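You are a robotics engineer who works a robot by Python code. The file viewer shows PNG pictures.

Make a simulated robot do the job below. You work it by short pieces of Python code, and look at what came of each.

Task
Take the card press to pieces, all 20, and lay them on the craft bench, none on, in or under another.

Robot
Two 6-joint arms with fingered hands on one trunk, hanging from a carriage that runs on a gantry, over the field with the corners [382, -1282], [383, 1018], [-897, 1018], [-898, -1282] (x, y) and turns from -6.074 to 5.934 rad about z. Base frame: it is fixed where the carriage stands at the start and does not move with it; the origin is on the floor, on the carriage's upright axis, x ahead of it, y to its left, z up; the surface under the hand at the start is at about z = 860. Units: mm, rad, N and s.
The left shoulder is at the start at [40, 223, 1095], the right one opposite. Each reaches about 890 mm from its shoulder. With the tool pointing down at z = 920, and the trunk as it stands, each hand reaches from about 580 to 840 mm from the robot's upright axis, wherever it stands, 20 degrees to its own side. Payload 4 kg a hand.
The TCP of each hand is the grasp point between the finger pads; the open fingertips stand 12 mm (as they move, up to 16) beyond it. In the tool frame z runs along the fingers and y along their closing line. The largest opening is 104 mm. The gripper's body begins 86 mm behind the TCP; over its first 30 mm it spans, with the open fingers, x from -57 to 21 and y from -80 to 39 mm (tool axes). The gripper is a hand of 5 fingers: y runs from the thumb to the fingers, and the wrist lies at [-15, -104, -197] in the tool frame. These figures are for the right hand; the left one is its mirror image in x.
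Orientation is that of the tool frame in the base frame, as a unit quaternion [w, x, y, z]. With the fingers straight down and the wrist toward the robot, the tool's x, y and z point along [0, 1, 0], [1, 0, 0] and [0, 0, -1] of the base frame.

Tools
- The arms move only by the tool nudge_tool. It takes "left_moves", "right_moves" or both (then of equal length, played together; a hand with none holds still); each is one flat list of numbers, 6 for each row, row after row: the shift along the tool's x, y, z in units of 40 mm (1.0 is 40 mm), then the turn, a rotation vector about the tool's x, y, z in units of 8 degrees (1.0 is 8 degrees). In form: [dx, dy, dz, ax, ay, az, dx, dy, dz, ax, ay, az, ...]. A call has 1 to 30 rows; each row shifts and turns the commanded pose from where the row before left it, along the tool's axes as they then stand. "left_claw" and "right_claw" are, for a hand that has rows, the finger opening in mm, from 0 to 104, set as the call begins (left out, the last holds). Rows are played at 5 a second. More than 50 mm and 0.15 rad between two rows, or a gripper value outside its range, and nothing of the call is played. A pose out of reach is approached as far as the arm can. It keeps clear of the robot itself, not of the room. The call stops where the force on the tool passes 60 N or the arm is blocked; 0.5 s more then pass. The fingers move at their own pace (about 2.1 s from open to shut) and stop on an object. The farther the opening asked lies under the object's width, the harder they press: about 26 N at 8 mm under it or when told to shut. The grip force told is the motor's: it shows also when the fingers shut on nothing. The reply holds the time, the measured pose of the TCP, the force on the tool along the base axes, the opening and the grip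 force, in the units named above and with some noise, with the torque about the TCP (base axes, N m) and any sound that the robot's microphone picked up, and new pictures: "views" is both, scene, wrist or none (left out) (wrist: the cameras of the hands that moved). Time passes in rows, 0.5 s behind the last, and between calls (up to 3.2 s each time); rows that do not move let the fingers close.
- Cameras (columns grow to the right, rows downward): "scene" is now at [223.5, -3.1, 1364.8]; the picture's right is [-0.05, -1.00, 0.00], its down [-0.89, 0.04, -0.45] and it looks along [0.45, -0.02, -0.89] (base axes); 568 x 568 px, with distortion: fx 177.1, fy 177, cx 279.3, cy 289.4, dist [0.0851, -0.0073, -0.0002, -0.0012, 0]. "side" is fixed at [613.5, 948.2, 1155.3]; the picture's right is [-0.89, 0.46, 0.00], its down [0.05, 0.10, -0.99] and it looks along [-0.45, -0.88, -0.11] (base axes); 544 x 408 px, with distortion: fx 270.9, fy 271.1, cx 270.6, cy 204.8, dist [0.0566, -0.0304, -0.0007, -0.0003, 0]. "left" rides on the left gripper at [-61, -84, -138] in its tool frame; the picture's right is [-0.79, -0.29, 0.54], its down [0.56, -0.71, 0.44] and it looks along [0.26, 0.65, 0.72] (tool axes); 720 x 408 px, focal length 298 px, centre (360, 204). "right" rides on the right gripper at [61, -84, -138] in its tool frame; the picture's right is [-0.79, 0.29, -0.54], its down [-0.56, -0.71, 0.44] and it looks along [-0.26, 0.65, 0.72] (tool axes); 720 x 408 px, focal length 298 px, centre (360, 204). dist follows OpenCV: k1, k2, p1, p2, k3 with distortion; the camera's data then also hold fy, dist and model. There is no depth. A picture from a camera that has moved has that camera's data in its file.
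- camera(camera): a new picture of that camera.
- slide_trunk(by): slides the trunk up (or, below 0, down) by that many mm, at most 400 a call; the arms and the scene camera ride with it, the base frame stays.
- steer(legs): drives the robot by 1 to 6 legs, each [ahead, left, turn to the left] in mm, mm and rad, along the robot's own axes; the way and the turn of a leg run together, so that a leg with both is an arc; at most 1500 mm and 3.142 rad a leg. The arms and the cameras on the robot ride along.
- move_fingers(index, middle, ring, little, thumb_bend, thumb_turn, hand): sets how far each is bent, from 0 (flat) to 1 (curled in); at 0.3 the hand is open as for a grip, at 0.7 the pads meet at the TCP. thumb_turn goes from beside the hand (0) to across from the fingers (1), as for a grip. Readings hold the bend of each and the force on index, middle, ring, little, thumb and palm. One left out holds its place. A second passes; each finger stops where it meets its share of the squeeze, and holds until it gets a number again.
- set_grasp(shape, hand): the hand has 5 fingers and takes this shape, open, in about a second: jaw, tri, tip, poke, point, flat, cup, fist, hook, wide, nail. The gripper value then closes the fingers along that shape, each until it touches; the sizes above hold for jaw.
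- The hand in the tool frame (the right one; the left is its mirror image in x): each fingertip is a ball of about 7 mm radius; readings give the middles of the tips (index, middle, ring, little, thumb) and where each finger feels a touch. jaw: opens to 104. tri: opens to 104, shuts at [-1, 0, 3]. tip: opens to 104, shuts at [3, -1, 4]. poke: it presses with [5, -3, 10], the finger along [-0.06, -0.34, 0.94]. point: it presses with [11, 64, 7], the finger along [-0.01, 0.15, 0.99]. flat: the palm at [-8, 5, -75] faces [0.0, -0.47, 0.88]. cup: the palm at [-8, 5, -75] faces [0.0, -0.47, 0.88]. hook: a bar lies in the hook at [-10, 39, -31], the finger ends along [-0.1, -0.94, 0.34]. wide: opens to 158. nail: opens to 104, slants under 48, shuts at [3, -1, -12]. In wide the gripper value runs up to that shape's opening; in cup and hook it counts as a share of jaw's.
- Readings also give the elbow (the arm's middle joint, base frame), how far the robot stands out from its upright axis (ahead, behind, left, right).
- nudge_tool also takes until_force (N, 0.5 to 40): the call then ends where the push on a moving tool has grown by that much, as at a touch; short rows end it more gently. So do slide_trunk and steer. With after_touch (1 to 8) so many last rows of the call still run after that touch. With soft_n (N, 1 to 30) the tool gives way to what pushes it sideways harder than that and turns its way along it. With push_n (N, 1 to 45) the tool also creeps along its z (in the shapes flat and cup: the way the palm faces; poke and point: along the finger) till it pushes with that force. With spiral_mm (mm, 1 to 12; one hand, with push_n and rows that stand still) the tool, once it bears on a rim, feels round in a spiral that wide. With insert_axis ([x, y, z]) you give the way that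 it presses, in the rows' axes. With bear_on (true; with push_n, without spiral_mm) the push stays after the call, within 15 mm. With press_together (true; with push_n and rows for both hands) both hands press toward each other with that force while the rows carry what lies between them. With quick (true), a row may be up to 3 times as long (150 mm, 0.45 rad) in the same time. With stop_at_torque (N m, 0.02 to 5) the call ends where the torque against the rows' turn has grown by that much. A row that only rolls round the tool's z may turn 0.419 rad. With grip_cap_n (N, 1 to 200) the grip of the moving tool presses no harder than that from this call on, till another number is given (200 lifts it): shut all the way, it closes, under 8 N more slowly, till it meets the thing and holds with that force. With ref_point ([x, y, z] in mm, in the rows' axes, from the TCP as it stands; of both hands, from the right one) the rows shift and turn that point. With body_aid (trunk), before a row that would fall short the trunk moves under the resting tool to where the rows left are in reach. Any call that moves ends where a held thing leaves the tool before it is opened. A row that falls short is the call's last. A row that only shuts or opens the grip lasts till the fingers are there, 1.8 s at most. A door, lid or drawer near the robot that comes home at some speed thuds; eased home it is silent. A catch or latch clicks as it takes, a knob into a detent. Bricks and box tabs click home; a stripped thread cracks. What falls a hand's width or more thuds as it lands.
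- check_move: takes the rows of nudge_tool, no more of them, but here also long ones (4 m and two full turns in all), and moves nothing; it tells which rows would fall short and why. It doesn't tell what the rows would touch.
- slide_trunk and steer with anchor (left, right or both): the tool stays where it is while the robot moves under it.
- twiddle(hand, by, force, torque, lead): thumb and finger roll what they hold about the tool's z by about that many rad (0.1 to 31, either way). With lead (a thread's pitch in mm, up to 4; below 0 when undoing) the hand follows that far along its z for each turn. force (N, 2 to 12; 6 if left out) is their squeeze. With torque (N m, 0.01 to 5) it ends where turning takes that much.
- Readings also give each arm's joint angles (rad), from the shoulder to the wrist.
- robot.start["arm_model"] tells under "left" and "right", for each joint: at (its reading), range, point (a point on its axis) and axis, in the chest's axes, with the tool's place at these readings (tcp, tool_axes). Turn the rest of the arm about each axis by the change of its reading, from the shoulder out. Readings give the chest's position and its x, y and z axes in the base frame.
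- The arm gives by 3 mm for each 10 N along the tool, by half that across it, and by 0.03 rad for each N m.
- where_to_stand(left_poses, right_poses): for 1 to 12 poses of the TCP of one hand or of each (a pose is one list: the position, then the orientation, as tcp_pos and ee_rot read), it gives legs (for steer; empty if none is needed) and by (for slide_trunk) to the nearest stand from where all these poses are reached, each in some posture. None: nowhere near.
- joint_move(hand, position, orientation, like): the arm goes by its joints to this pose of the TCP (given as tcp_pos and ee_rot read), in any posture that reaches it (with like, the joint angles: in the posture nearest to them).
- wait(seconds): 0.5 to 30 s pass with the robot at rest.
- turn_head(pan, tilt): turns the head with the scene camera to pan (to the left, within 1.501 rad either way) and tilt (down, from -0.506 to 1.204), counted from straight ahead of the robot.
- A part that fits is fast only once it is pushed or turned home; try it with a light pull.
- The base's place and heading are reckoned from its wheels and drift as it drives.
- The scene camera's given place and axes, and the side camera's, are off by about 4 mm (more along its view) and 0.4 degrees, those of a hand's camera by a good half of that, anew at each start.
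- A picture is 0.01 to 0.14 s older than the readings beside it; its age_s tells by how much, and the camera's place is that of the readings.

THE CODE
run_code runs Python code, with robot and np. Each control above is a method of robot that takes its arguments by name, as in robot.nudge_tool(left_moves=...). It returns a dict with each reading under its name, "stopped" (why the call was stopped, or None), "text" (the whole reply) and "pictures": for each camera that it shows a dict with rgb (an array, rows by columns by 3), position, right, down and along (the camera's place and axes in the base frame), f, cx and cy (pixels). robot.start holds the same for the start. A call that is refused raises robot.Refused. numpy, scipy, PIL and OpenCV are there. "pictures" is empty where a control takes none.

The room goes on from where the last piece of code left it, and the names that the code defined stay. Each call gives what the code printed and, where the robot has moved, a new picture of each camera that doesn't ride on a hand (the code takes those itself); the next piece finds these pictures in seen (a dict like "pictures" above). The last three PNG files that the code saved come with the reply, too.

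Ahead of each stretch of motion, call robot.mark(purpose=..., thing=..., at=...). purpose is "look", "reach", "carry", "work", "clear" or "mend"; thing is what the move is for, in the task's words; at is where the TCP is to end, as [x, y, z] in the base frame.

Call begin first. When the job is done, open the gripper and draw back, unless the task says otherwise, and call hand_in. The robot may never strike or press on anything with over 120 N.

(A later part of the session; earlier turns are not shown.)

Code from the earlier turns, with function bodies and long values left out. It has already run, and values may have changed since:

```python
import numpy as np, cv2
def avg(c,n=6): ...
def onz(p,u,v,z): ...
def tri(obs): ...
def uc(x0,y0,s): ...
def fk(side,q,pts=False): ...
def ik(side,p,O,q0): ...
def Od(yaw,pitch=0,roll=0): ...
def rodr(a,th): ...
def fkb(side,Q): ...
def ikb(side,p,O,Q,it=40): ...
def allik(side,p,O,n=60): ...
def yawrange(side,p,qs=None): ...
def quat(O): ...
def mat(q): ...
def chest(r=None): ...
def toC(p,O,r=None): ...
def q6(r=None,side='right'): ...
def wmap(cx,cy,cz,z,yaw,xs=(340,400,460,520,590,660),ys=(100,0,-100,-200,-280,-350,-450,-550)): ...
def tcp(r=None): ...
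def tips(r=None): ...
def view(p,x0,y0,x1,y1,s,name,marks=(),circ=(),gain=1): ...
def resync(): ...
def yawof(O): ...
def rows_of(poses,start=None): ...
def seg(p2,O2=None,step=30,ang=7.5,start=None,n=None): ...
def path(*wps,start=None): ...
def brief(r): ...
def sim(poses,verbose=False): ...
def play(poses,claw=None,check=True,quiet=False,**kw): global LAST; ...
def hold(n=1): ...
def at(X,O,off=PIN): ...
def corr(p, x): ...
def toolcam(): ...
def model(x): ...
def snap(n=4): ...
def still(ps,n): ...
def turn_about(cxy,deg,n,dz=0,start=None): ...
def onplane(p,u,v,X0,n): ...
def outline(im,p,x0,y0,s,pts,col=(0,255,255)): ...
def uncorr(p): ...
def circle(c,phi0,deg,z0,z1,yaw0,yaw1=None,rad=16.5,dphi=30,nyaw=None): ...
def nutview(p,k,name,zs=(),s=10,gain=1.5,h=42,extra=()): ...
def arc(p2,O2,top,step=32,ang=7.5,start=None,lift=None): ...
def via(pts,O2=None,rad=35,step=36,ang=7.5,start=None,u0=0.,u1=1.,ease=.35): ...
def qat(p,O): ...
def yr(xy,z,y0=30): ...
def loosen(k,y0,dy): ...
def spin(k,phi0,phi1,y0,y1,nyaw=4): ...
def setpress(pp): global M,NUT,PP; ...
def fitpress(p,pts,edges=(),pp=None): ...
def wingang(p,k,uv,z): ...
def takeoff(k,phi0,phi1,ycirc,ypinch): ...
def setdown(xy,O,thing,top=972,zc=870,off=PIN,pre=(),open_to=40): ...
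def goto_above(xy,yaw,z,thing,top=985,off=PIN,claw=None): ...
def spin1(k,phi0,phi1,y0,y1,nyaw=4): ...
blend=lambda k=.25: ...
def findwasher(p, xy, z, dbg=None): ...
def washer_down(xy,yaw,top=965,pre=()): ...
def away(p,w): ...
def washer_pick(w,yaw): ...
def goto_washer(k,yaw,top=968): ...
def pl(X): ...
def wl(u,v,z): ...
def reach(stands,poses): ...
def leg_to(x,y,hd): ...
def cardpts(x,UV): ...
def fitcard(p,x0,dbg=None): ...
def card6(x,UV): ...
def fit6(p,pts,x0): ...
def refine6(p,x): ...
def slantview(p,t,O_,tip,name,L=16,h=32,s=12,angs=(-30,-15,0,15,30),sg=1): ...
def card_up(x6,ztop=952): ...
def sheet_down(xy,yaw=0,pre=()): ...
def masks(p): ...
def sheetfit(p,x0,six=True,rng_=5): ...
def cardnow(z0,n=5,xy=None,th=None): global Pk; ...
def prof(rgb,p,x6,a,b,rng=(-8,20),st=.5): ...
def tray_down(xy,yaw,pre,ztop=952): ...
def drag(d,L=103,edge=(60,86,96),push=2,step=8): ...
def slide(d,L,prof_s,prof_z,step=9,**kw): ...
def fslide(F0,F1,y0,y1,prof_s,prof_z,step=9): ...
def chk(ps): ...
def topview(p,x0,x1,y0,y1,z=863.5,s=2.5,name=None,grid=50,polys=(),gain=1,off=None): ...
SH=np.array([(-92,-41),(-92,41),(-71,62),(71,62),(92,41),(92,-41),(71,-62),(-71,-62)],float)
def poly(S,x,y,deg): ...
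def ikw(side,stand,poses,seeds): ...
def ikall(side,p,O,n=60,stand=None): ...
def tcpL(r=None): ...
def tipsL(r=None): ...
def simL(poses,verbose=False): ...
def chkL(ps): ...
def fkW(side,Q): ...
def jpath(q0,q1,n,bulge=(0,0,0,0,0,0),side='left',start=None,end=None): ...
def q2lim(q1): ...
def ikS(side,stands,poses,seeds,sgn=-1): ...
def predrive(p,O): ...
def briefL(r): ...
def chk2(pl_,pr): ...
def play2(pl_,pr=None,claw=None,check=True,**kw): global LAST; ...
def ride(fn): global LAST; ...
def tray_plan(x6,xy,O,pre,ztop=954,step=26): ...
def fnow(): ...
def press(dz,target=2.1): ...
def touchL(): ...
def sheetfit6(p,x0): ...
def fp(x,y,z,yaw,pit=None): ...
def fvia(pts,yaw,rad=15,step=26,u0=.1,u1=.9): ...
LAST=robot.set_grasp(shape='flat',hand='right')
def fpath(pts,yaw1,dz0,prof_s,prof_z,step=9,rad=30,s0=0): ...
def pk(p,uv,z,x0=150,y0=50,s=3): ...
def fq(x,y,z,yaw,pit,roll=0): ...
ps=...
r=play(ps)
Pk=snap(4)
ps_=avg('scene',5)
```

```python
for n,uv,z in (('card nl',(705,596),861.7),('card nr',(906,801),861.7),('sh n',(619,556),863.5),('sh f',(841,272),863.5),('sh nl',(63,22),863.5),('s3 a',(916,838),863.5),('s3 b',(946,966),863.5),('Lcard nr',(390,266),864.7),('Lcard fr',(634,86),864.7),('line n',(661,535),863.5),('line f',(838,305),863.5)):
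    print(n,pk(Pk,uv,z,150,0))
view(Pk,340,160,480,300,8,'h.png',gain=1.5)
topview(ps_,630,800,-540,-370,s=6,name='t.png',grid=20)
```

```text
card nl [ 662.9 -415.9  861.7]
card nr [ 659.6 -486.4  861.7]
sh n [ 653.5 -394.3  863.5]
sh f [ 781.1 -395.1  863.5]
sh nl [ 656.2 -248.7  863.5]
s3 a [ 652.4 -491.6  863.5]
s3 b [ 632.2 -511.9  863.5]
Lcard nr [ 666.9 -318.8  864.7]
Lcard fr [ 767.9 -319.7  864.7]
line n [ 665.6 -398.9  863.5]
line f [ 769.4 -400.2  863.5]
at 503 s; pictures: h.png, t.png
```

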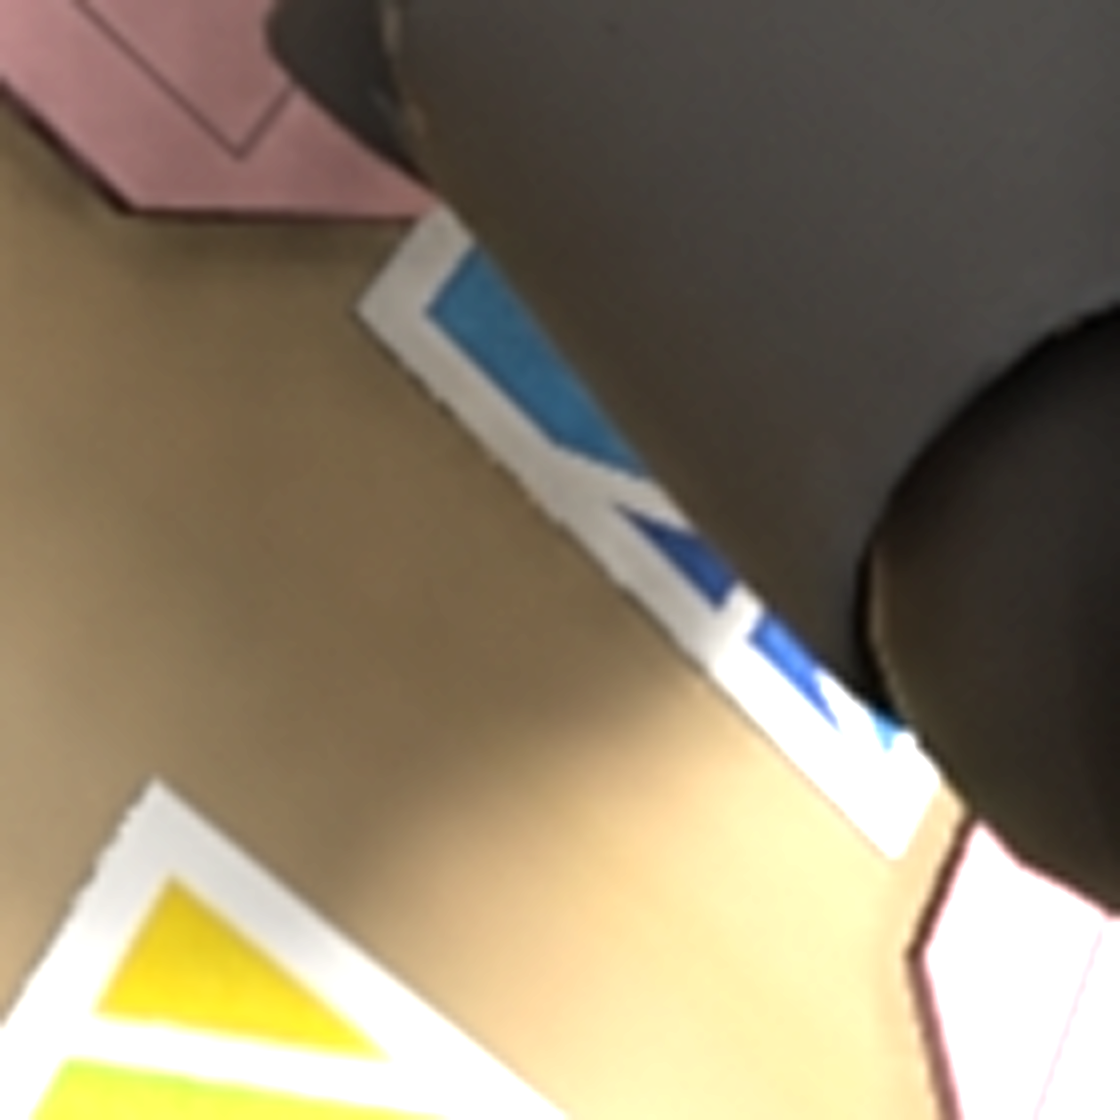

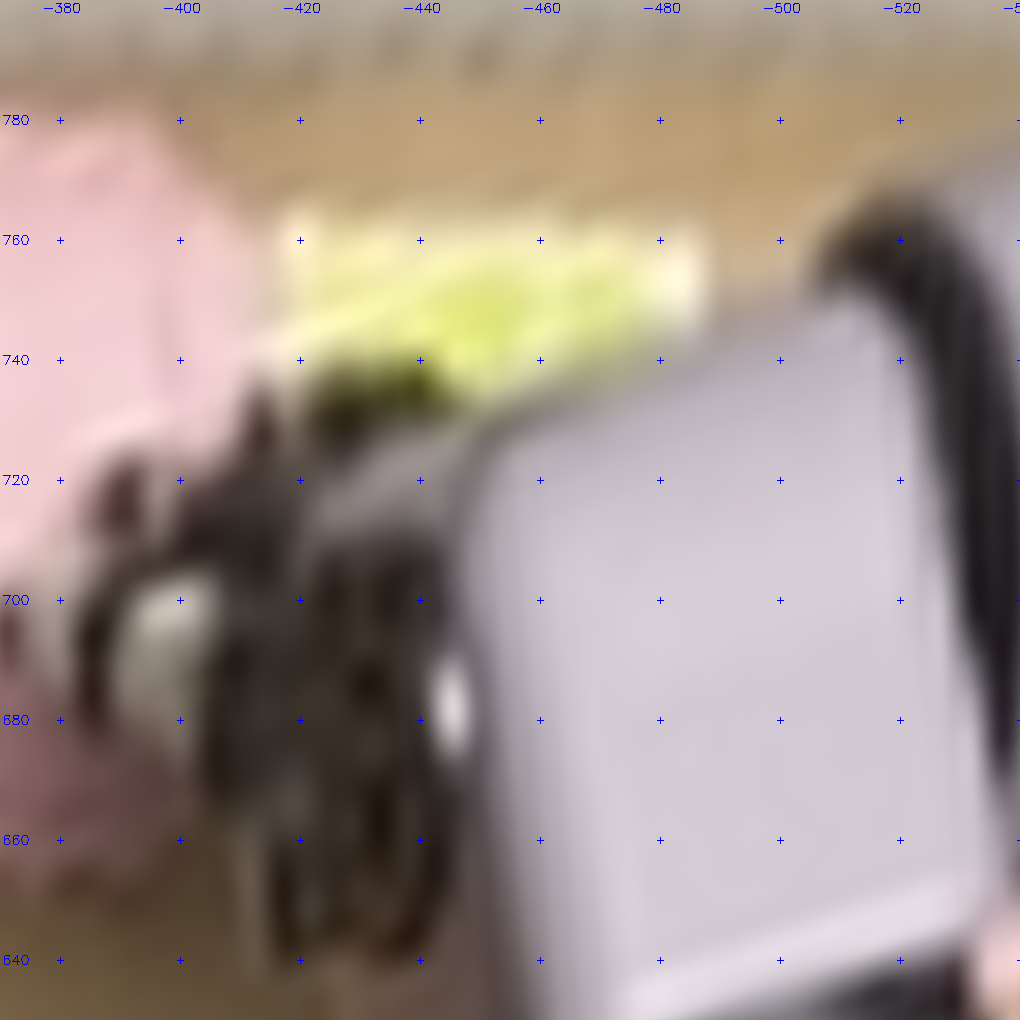

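```python
robot.mark(purpose='mend',thing='bottom sheet, slid back clear of the card',at=[float(v) for v in fq(711,-396,863,8,12)[0]])
ps=[fq(x,y,z,8,12) for x,y,z in ((712,-413,862.3),(711.7,-408,862.8),(711.3,-402,863),(711,-397.5,863),(711,-396,863.5),(711,-396,869))]
ps+=[fq(713,-385,877,8,12.5),fq(715,-360,880,8,13.5),fq(716,-333,879,8,14.5),fq(716,-318,875,8,15),fq(716,-315,872,8,15)]
print(chk(ps+[fq(716,-185,862,8,15)]))
r=play(ps)
print(tips()[1],r['right_finger forces'])
Pk=snap(4);view(Pk,150,0,560,358,3,'h.png',circ=[(np.r_[tips()[1][:2],863],4)])
ps_=avg('scene',5)
topview(ps_,540,810,-560,-60,s=2.5,name='t.png',polys=[poly(SH,716,-305,-90.6)])
```

```text
every row is in reach
t 505.6 stop: None | tcp [ 610.  -320.   883.6] yaw 8.3 d [1.7 0.  2.5] | F [0.7, -0.4, 0.0] T [-0.02, -0.02, 0.0] | w 0.4 g 0.1 ff [0.0, 0.1, 0.0, 0.1, 0.0, 0.0]
   > right joints allow a turn about the tool's z of: [1.222, -1.047]
[ 717.7 -315.1  875.1] [0.0, 0.1, 0.0, 0.1, 0.0, 0.0]
at 506 s; pictures: scene, side, h.png, t.png
```

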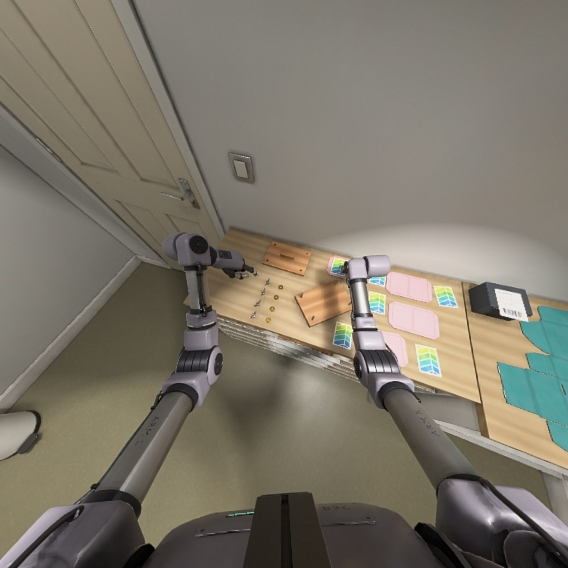

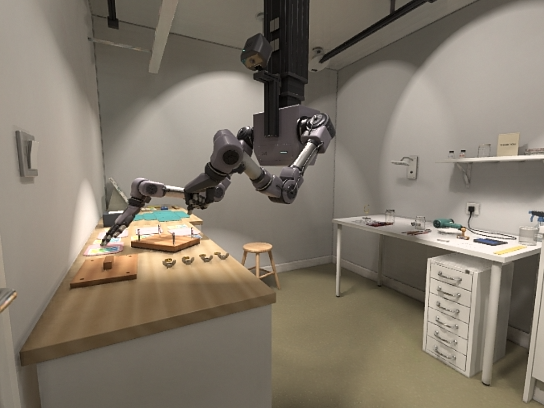

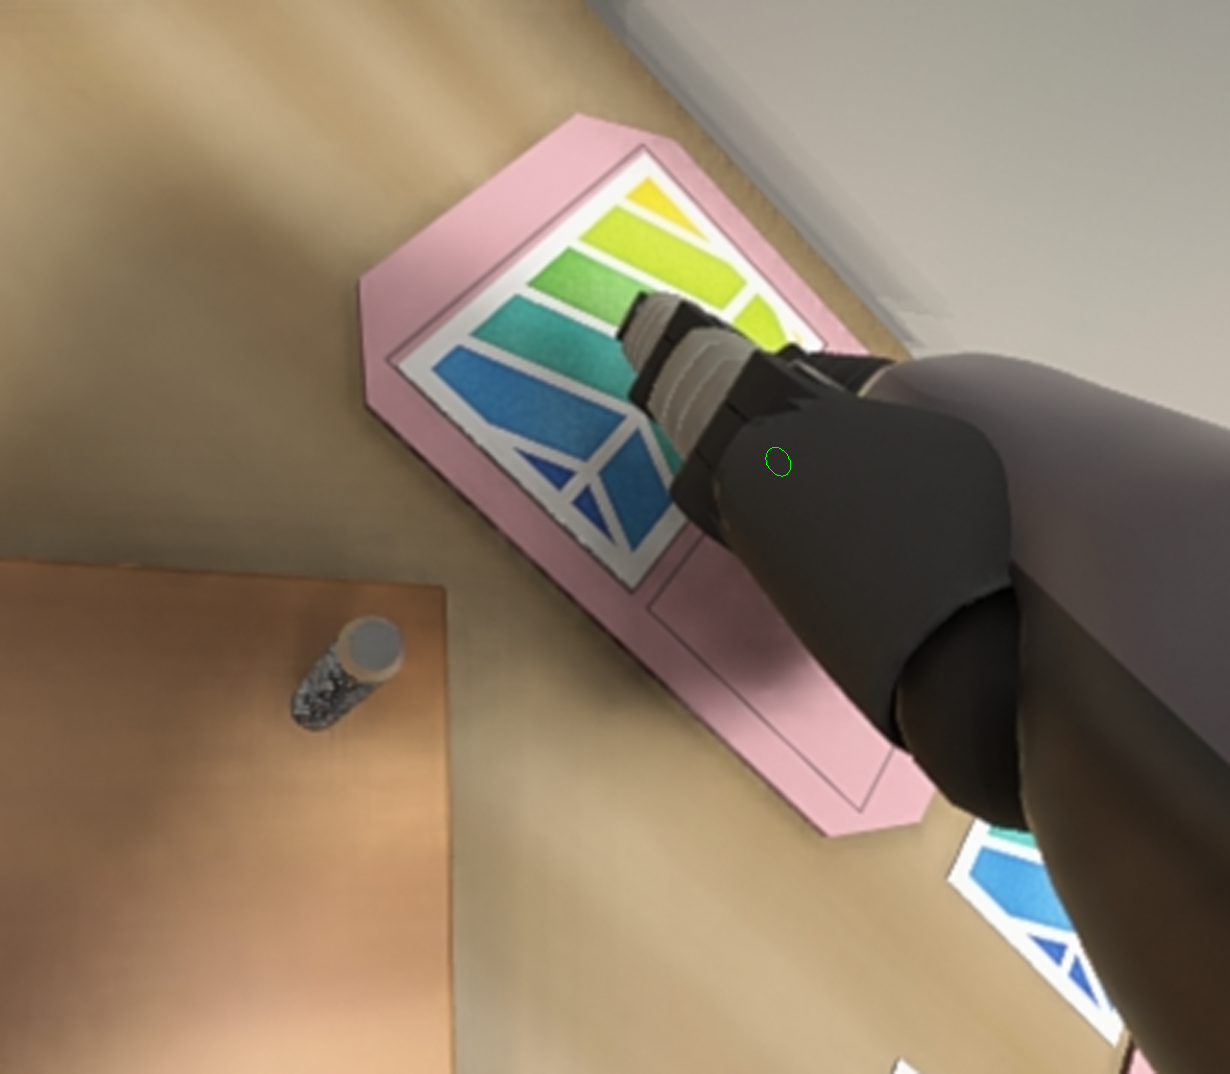

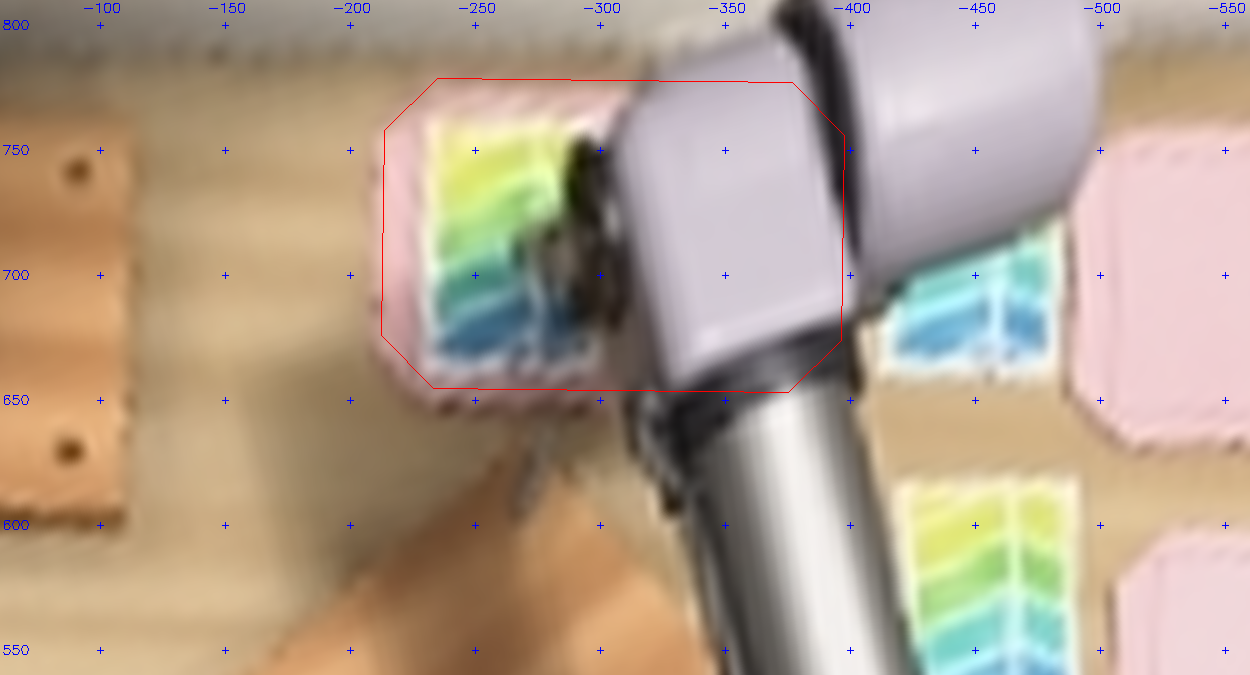

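```python
for n,uv,z in (('L nl',(400,366),864.7),('L fl',(645,152),864.7),('L nr',(633,588),864.7),('L fr',(824,347),864.7),('sh a',(360,279),863.5),('sh b',(578,114),863.5),('sh r',(921,821),863.5),('R nl',(948,879),861.7)):
    print(n,pk(Pk,uv,z,150,0))
robot.mark(purpose='reach',thing='last card on the bottom sheet',at=[float(v) for v in fq(709.5,-313,867,8,15)[0]])
r=play([fq(710.5,-313,869,8,15),fq(709.5,-312,866.8,8,15)])
print(tips()[:3],r['right_finger forces'])
```

```text
L nl [ 659.1 -234.5  864.7]
L fl [ 759.6 -234.8  864.7]
L nr [ 658.2 -304.3  864.7]
L fr [ 758.2 -306.   864.7]
sh a [ 668.9 -215.3  863.5]
sh b [ 752.4 -216.4  863.5]
sh r [ 666.5 -400.5  863.5]
R nl [ 660.5 -416.3  861.7]
t 506.4 stop: None | tcp [ 602.1 -319.3  878.1] yaw 8.3 d [ 0.3 -2.3  2.2] | F [-0.3, -0.3, -0.2] T [0.01, 0.05, -0.01] | w 0.4 g 0.0 ff [0.1, 0.0, 0.0, 0.0, 0.0, 0.0]
   > right joints allow a turn about the tool's z of: [1.222, -1.222]
[[ 697.6 -289.9  876.7]
 [ 709.8 -314.4  869.6]
 [ 707.1 -339.4  875.9]] [0.1, 0.0, 0.0, 0.0, 0.0, 0.0]
at 506 s; pictures: scene, side
```

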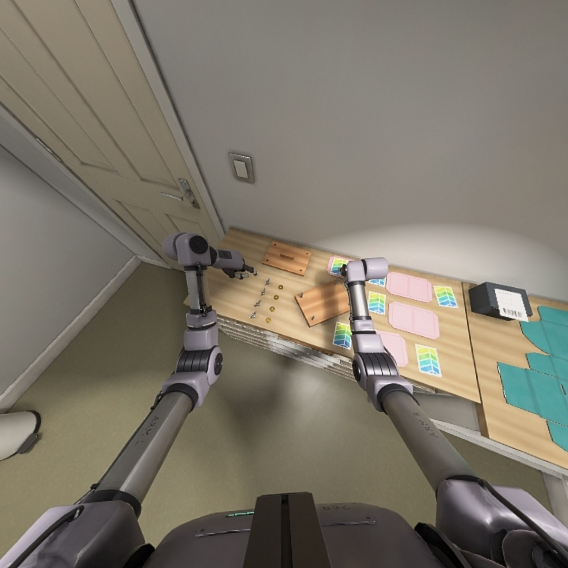

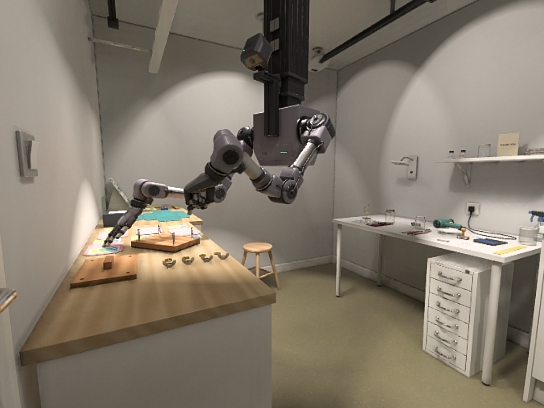

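```python
robot.mark(purpose='carry',thing='last card, pushed off the bottom sheet',at=[float(v) for v in fq(708.5,-200,863,8,15)[0]])
ps=[fq(708.3,y,z,8,15) for y,z in ((-311,865.8),(-307,865.7),(-301,865.7),(-293,865.7),(-284,865.7),(-275,865.7),(-268,865.7))]
r=play(ps)
print(tips()[1],r['right_finger forces'])
Pk=snap(4);view(Pk,150,0,560,358,3,'h.png',circ=[(np.r_[tips()[1][:2],863],4)])
```

```text
t 508.0 stop: None | tcp [ 601.8 -274.   877.4] yaw 7.9 d [ 1.2 -1.   2.6] | F [0.2, 0.4, 0.6] T [0.0, -0.1, -0.02] | w 0.4 g 0.2 ff [0.1, 0.8, 0.0, 0.0, 0.0, 0.1]
   > right_touch: [-, [-9.6, 107.9, -13.4], -, -, -]
   > right joints allow a turn about the tool's z of: [1.222, -1.222]
[ 709.1 -269.3  867.7] [0.1, 0.8, 0.0, 0.0, 0.0, 0.1]
at 508 s; pictures: scene, side, h.png
```

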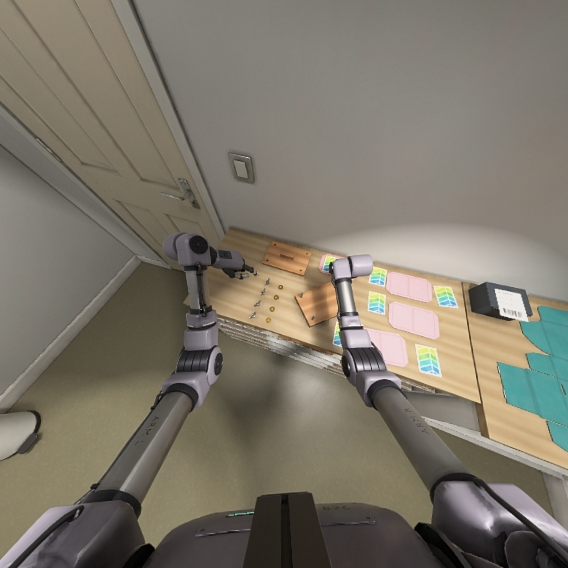

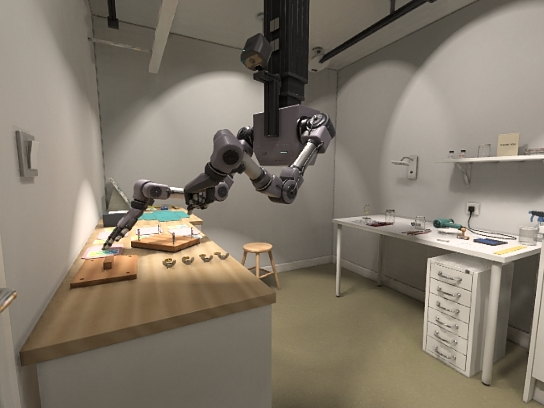

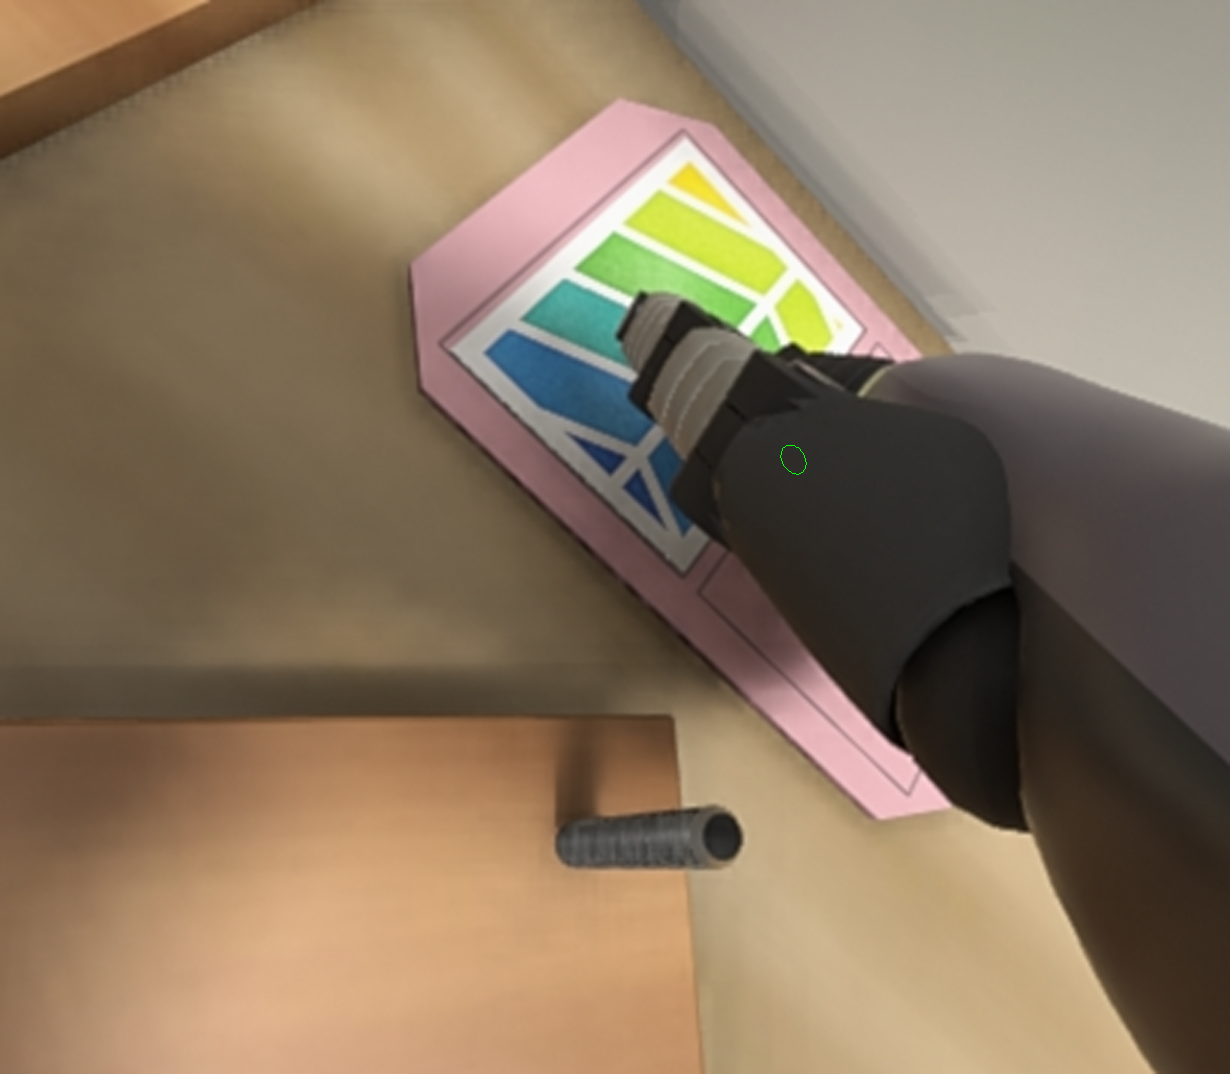

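```python
for n,uv,z in (('L nl',(452,349),864.7),('L fl',(686,136),864.7),('L nr',(683,572),864.7),('L fr',(862,329),864.7),('sh a',(411,266),863.5),('sh b',(621,99),863.5)):
    print(n,pk(Pk,uv,z,150,0))
robot.mark(purpose='mend',thing='bottom sheet, slid back to make room for the last card',at=[float(v) for v in fq(709,-300,865,8,15)[0]])
ps=[fq(708.8,y,z,8,15) for y,z in ((-270,865.2),(-276,865.2),(-285,865.2),(-294,865.2),(-299.5,865.4),(-300,867),(-297,871.5),(-291,871.5))]
r=play(ps)
print(tips()[1],r['right_finger forces'])
Pk=snap(4);view(Pk,150,0,560,358,3,'h.png',circ=[(np.r_[tips()[1][:2],863],4)])
```

```text
L nl [ 660.1 -192.6  864.7]
L fl [ 761.2 -192.9  864.7]
L nr [ 659.3 -262.8  864.7]
L fr [ 760.5 -263.6  864.7]
sh a [ 669.2 -174.   863.5]
sh b [ 753.9 -174.8  863.5]
t 510.1 stop: None | tcp [ 601.1 -295.7  881.5] yaw 7.9 d [-0.   0.3  0.9] | F [0.2, 1.0, -0.1] T [-0.01, -0.02, -0.01] | w 0.4 g 0.1 ff [0.0, 0.5, 0.1, 0.0, 0.1, 0.0]
   > right_touch: [-, [-9.8, 104.7, -9.0], -, -, -]
   > right joints allow a turn about the tool's z of: [1.222, -1.222]
[ 705.3 -291.6  870.2] [0.0, 0.5, 0.1, 0.0, 0.1, 0.0]
at 510 s; pictures: scene, side, h.png
```

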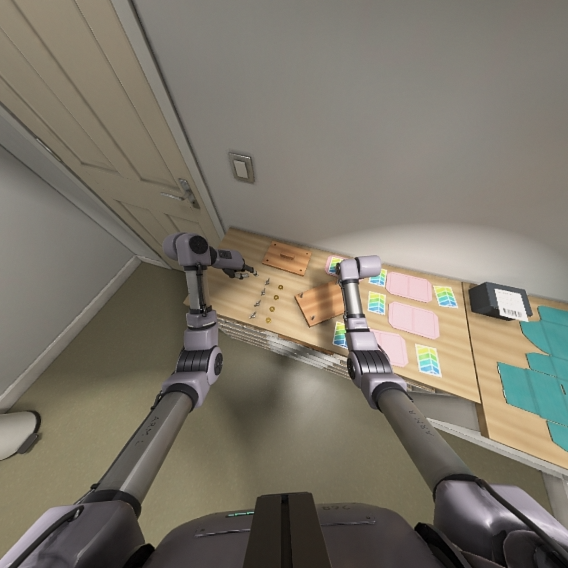

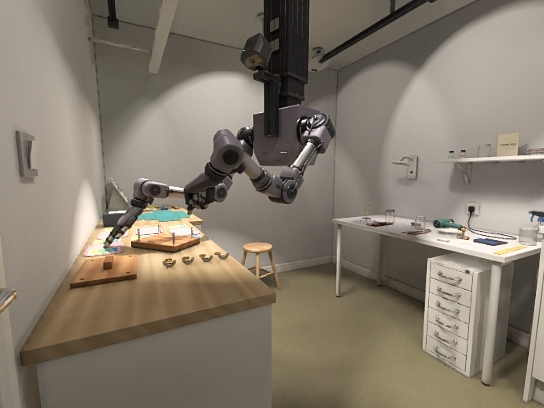

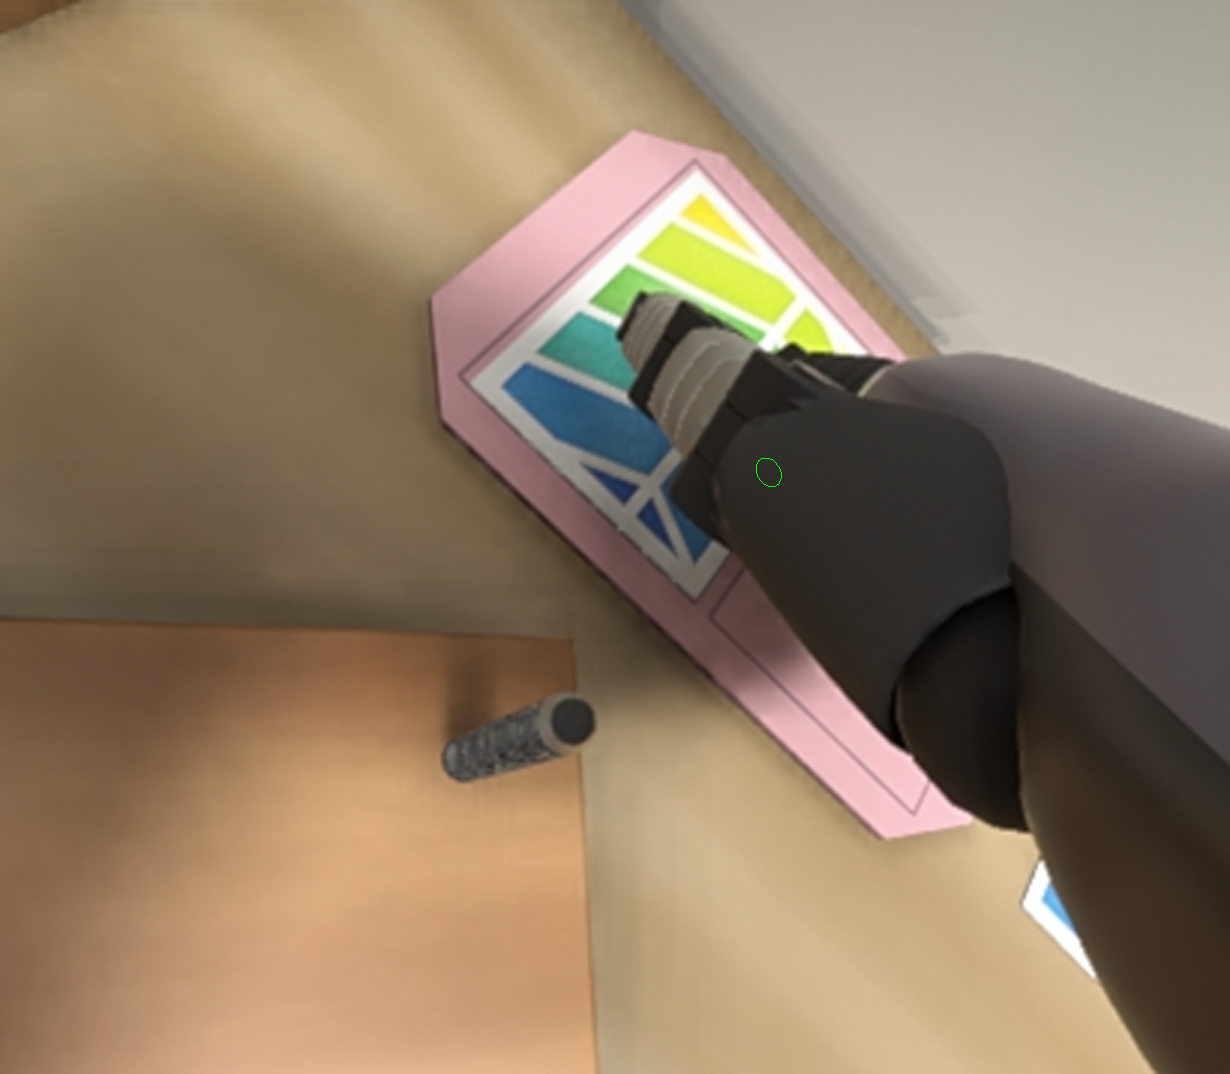

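```python
for n,uv,z in (('L nl',(470,381),864.7),('L fl',(697,168),864.7),('L nr',(696,597),864.7),('sh a',(432,299),863.5),('sh b',(634,130),863.5),('sh r',(886,838),863.5),('R nl',(1021,905),861.7)):
    print(n,pk(Pk,uv,z,150,0))
print(LAST['right_fingertips'],LAST['right_bend'])
rr=robot.camera(camera='right')
print({k:rr[k] for k in rr if k in('right_fingertips','right_bend','right_finger forces','right_touch','time_s')})
```

```text
L nl [ 661.1 -223.4  864.7]
L fl [ 762.6 -224.2  864.7]
L nr [ 660.7 -294.5  864.7]
sh a [ 670.7 -204.9  863.5]
sh b [ 756.  -205.6  863.5]
sh r [ 648.4 -370.5  863.5]
R nl [ 662.5 -418.3  861.7]
[[15.4, 95.8, -23.8], [-10.3, 103.2, -15.9], [-34.9, 98.2, -23.8], [-58.6, 74.6, -36.0], [41.3, 55.9, -47.4]] [0.0, 0.01, 0.0, 0.01, 0.7, 0.0]
{}
at 510 s; pictures: none, as the robot has not moved
```

```python
robot.mark(purpose='carry',thing='last card, slid off the bottom sheet',at=[float(v) for v in fq(710,-196,863,8,15)[0]])
ps=[fq(710,y,z,8,15) for y,z in ((-291,868),(-291,865.3),(-290.5,865.1),(-287.5,865.1),(-282,865.1),(-275,865.1),(-268,865.1),(-262,865.1))]
r=play(ps)
print(tips()[1],r['right_finger forces'],r['right_fingertips'][1])
Pk=snap(4);view(Pk,150,0,560,358,3,'h.png',circ=[(np.r_[tips()[1][:2],863],4)])
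```

```text
t 512.3 stop: None | tcp [ 603.3 -267.3  876.1] yaw 8.0 d [ 1.  -0.3  1.9] | F [0.5, -0.8, 2.4] T [0.01, -0.2, -0.04] | w 0.4 g 0.1 ff [0.1, 1.8, 0.0, 0.0, 0.1, 0.0]
   > right_touch: [-, [-10.3, 108.6, -15.1], -, -, -]
   > right joints allow a turn about the tool's z of: [1.047, -1.047]
[ 712.7 -262.3  868.6] [0.1, 1.8, 0.0, 0.0, 0.1, 0.0] [-10.3, 107.4, -20.2]
at 512 s; pictures: scene, side, h.png
```

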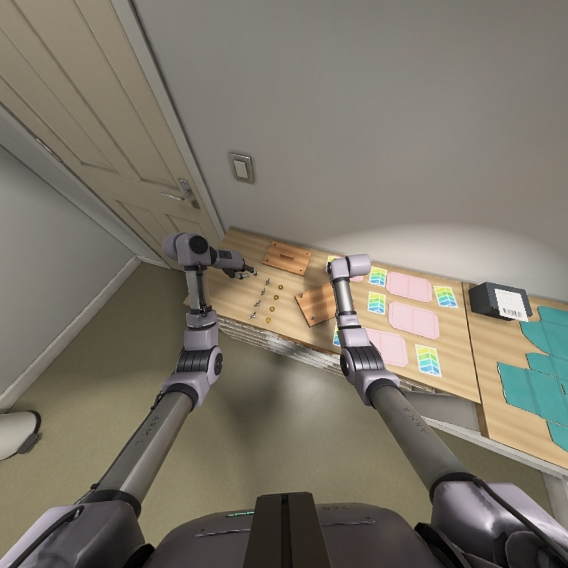

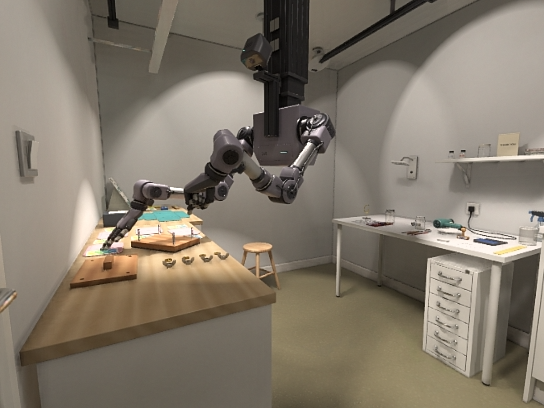

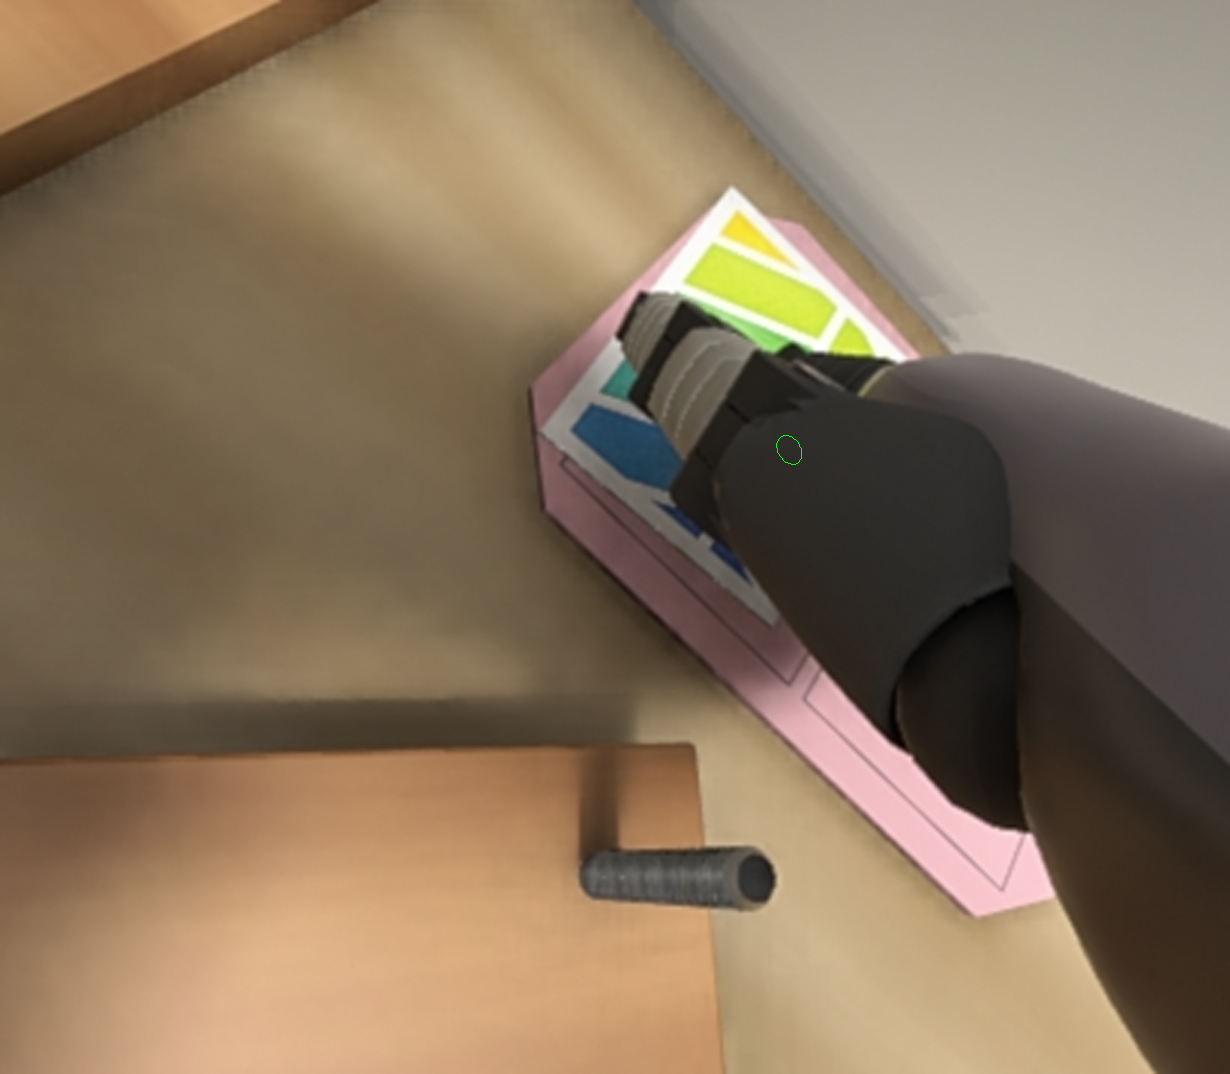

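```python
for n,uv,z in (('L nl',(542,432),864.7),('L fl',(732,186),864.7),('L nr',(772,625),864.7),('sh a',(532,388),863.5),('sh fl',(800,224),863.5),('sh r',(977,916),863.5),('line',(790,684),863.5)):
    print(n,pk(Pk,uv,z,150,0))
print(tips(),LAST['text'])
```

```text
L nl [ 662.6 -213.5  864.7]
L fl [ 763.9 -205.8  864.7]
L nr [ 667.8 -283.3  864.7]
sh a [ 670.2 -205.3  863.5]
sh fl [ 775.7 -226.6  863.5]
sh r [ 647.9 -370.4  863.5]
line [ 659.9 -295.6  863.5]
[[ 698.9 -238.3  875. ]
 [ 712.7 -262.3  868.6]
 [ 708.2 -287.8  874.4]
 [ 691.9 -314.   892.2]
 [ 662.9 -217.2  907.9]] time_s: 512.3
left_tcp_pos: [420.9, 108.6, 1026.9]
left_ee_rot: [0.025, 0.953, 0.302, 0.009]
left_ft_force: [0.5, 0.2, -0.7]
left_wrist_torque: [-0.05, 0.02, -0.01]
left_width: 95.8
left_finger_force: 0.2
left_shape: point
left_bend: [0.29, 1.0, 1.0, 1.0, 0.98, 0.87]
left_finger forces: [0.0, 0.1, 0.1, 0.0, 0.0, 0.1]
left_fingertips: [[-10.5, 63.1, 0.4], [10.4, -7.5, -56.8], [26.7, -9.6, -62.4], [41.9, -11.3, -67.0], [-17.4, 31.0, -26.9]]
left_joint angles: [0.67, -0.045, 0.0, 1.527, 0.674, -1.897, -0.979]
left_elbow: [111.1, 63.6, 1092.6]
right_tcp_pos: [603.3, -267.3, 876.1]
right_ee_rot: [-0.083, 0.651, 0.749, -0.096]
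right_ft_force: [0.5, -0.8, 2.4]
right_wrist_torque: [0.01, -0.2, -0.04]
right_width: 0.4
right_finger_force: 0.1
right_shape: flat
right_bend: [0.0, 0.0, 0.0, 0.01, 0.7, 0.0]
right_finger forces: [0.1, 1.8, 0.0, 0.0, 0.1, 0.0]
right_fingertips: [[15.4, 95.8, -23.8], [-10.3, 107.4, -20.2], [-34.9, 98.2, -23.8], [-58.6, 74.6, -36.0], [41.3, 55.9, -47.4]]
right_touch: [-, [-10.3, 108.6, -15.1], -, -, -]
right_joint angles: [0.59, -0.005, 0.0, 1.115, -0.094, -1.326, 0.236]
right_elbow: [245.2, -344.1, 1077.8]
right joints allow a turn about the tool's z of: [1.047, -1.047]
trunk travel left (down, up): [-679.0, 121.0]
robot x, y, heading: [-74.9, -229.3, 0.367]
stands out: [734.0, 94.0, 307.0, 366.0]
chest position: [-75.4, -228.9, 1344.8]
chest axes: [[0.9333, 0.3592, 0.0002], [-0.3592, 0.9333, -0.0001], [-0.0002, 0.0001, 1.0]]
head pan, tilt: [-0.049, 1.1]
at 512 s; pictures: none, as the robot has not moved
```

```python
ps=[fq(x,y,z,8,15) for x,y,z in ((710,-261.8,863.8),(710,-259,863.7),(709.6,-252,863.7),(709.2,-242,863.7),(708.8,-231,863.7),(708.4,-220,863.7),(708,-211,863.7),(708,-208,863.7))]
r=play(ps)
print(tips()[1],r['right_finger forces'],r['right_fingertips'][1])
Pk=snap(4);view(Pk,150,0,560,358,3,'h.png',circ=[(np.r_[tips()[1][:2],863],4)])
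```

```text
t 514.4 stop: None | tcp [ 604.  -213.5  876. ] yaw 7.9 d [ 3.7 -0.5  3.2] | F [0.5, -0.1, 2.7] T [0.01, -0.37, -0.09] | w 0.4 g 0.1 ff [0.0, 3.5, 0.0, 0.0, 0.0, 0.0]
   > right_touch: [-, [-10.4, 107.0, -14.9], -, -, -]
   > right joints allow a turn about the tool's z of: [0.873, -1.047]
[ 712.  -208.1  869.2] [0.0, 3.5, 0.0, 0.0, 0.0, 0.0] [-9.4, 106.1, -19.6]
at 514 s; pictures: scene, side, h.png
```

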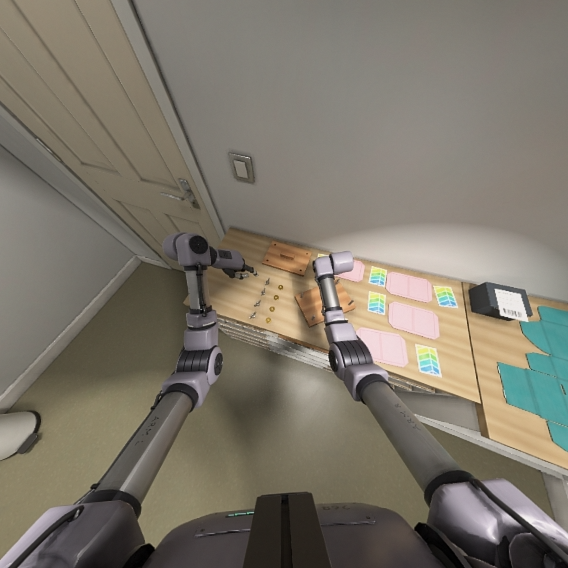

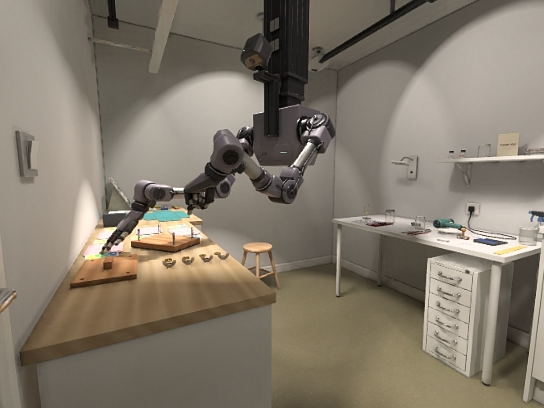

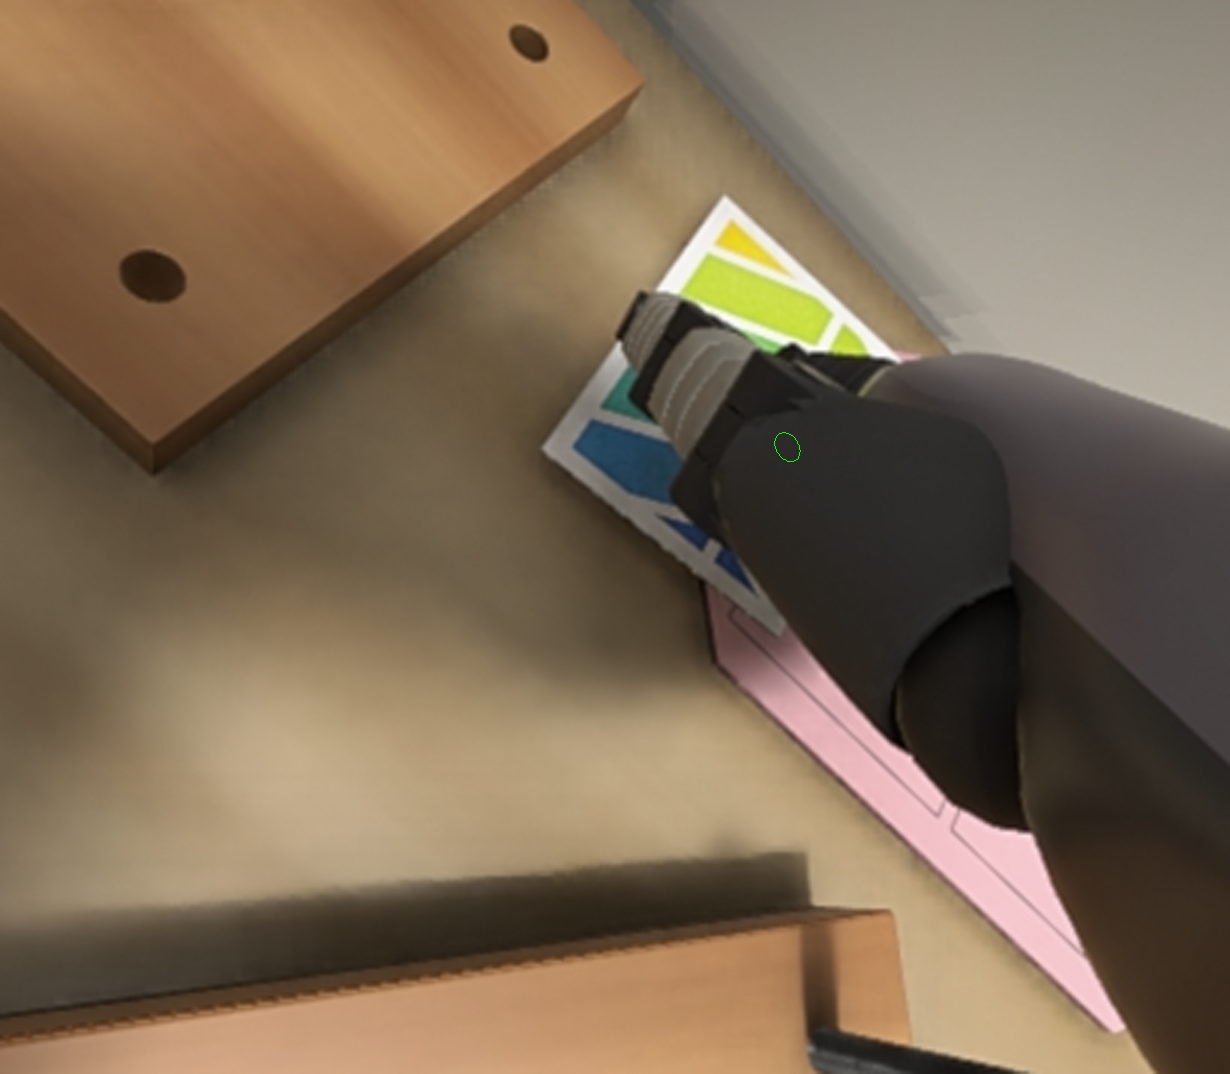

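```python
C_={n:pk(Pk,uv,z,150,0) for n,uv,z in (('L nl',(543,449),864.7),('L fl',(725,196),864.7),('L nr',(780,635),864.7),('sh nl',(716,659),863.5),('plate n',(155,473),860.5),('plate f',(630,112),860.5))}
print(C_)
y0=fnow()[1]
ps=[fq(708,y0+s,863.7+dz,8+3*s/32,15) for s,dz in ((1,0),(5,-.1),(11,-.5),(17,-.9),(22,-1.6),(27,-2.8),(31,-3),(32,-3))]
print(chk(ps))
r=play(ps)
print(tips()[1],r['right_finger forces'],r['right_fingertips'][1])
Pk=snap(4);view(Pk,150,0,560,358,3,'h.png',circ=[(np.r_[tips()[1][:2],863],4)])
```

```text
{'L nl': array([ 658.6, -162.7,  864.7]), 'L fl': array([ 758.6, -153.3,  864.7]), 'L nr': array([ 666.1, -232.7,  864.7]), 'sh nl': array([ 649.9, -222.9,  863.5]), 'plate n': array([ 600.5, -114.8,  860.5]), 'plate f': array([ 759.1, -120.1,  860.5])}
every row is in reach
t 516.2 stop: None | tcp [ 602.1 -188.   872.9] yaw 10.4 d [ 1.3 -1.3  3.1] | F [0.8, -0.3, 3.4] T [0.03, -0.31, -0.08] | w 0.4 g 0.0 ff [0.0, 2.9, 0.0, 0.0, 0.1, 0.2]
   > right_touch: [-, [-9.7, 106.2, -14.5], -, -, -]
   > right joints allow a turn about the tool's z of: [0.873, -0.873]
[ 709.7 -177.7  865.9] [0.0, 2.9, 0.0, 0.0, 0.1, 0.2] [-9.4, 106.1, -19.6]
at 516 s; pictures: scene, side, h.png
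```

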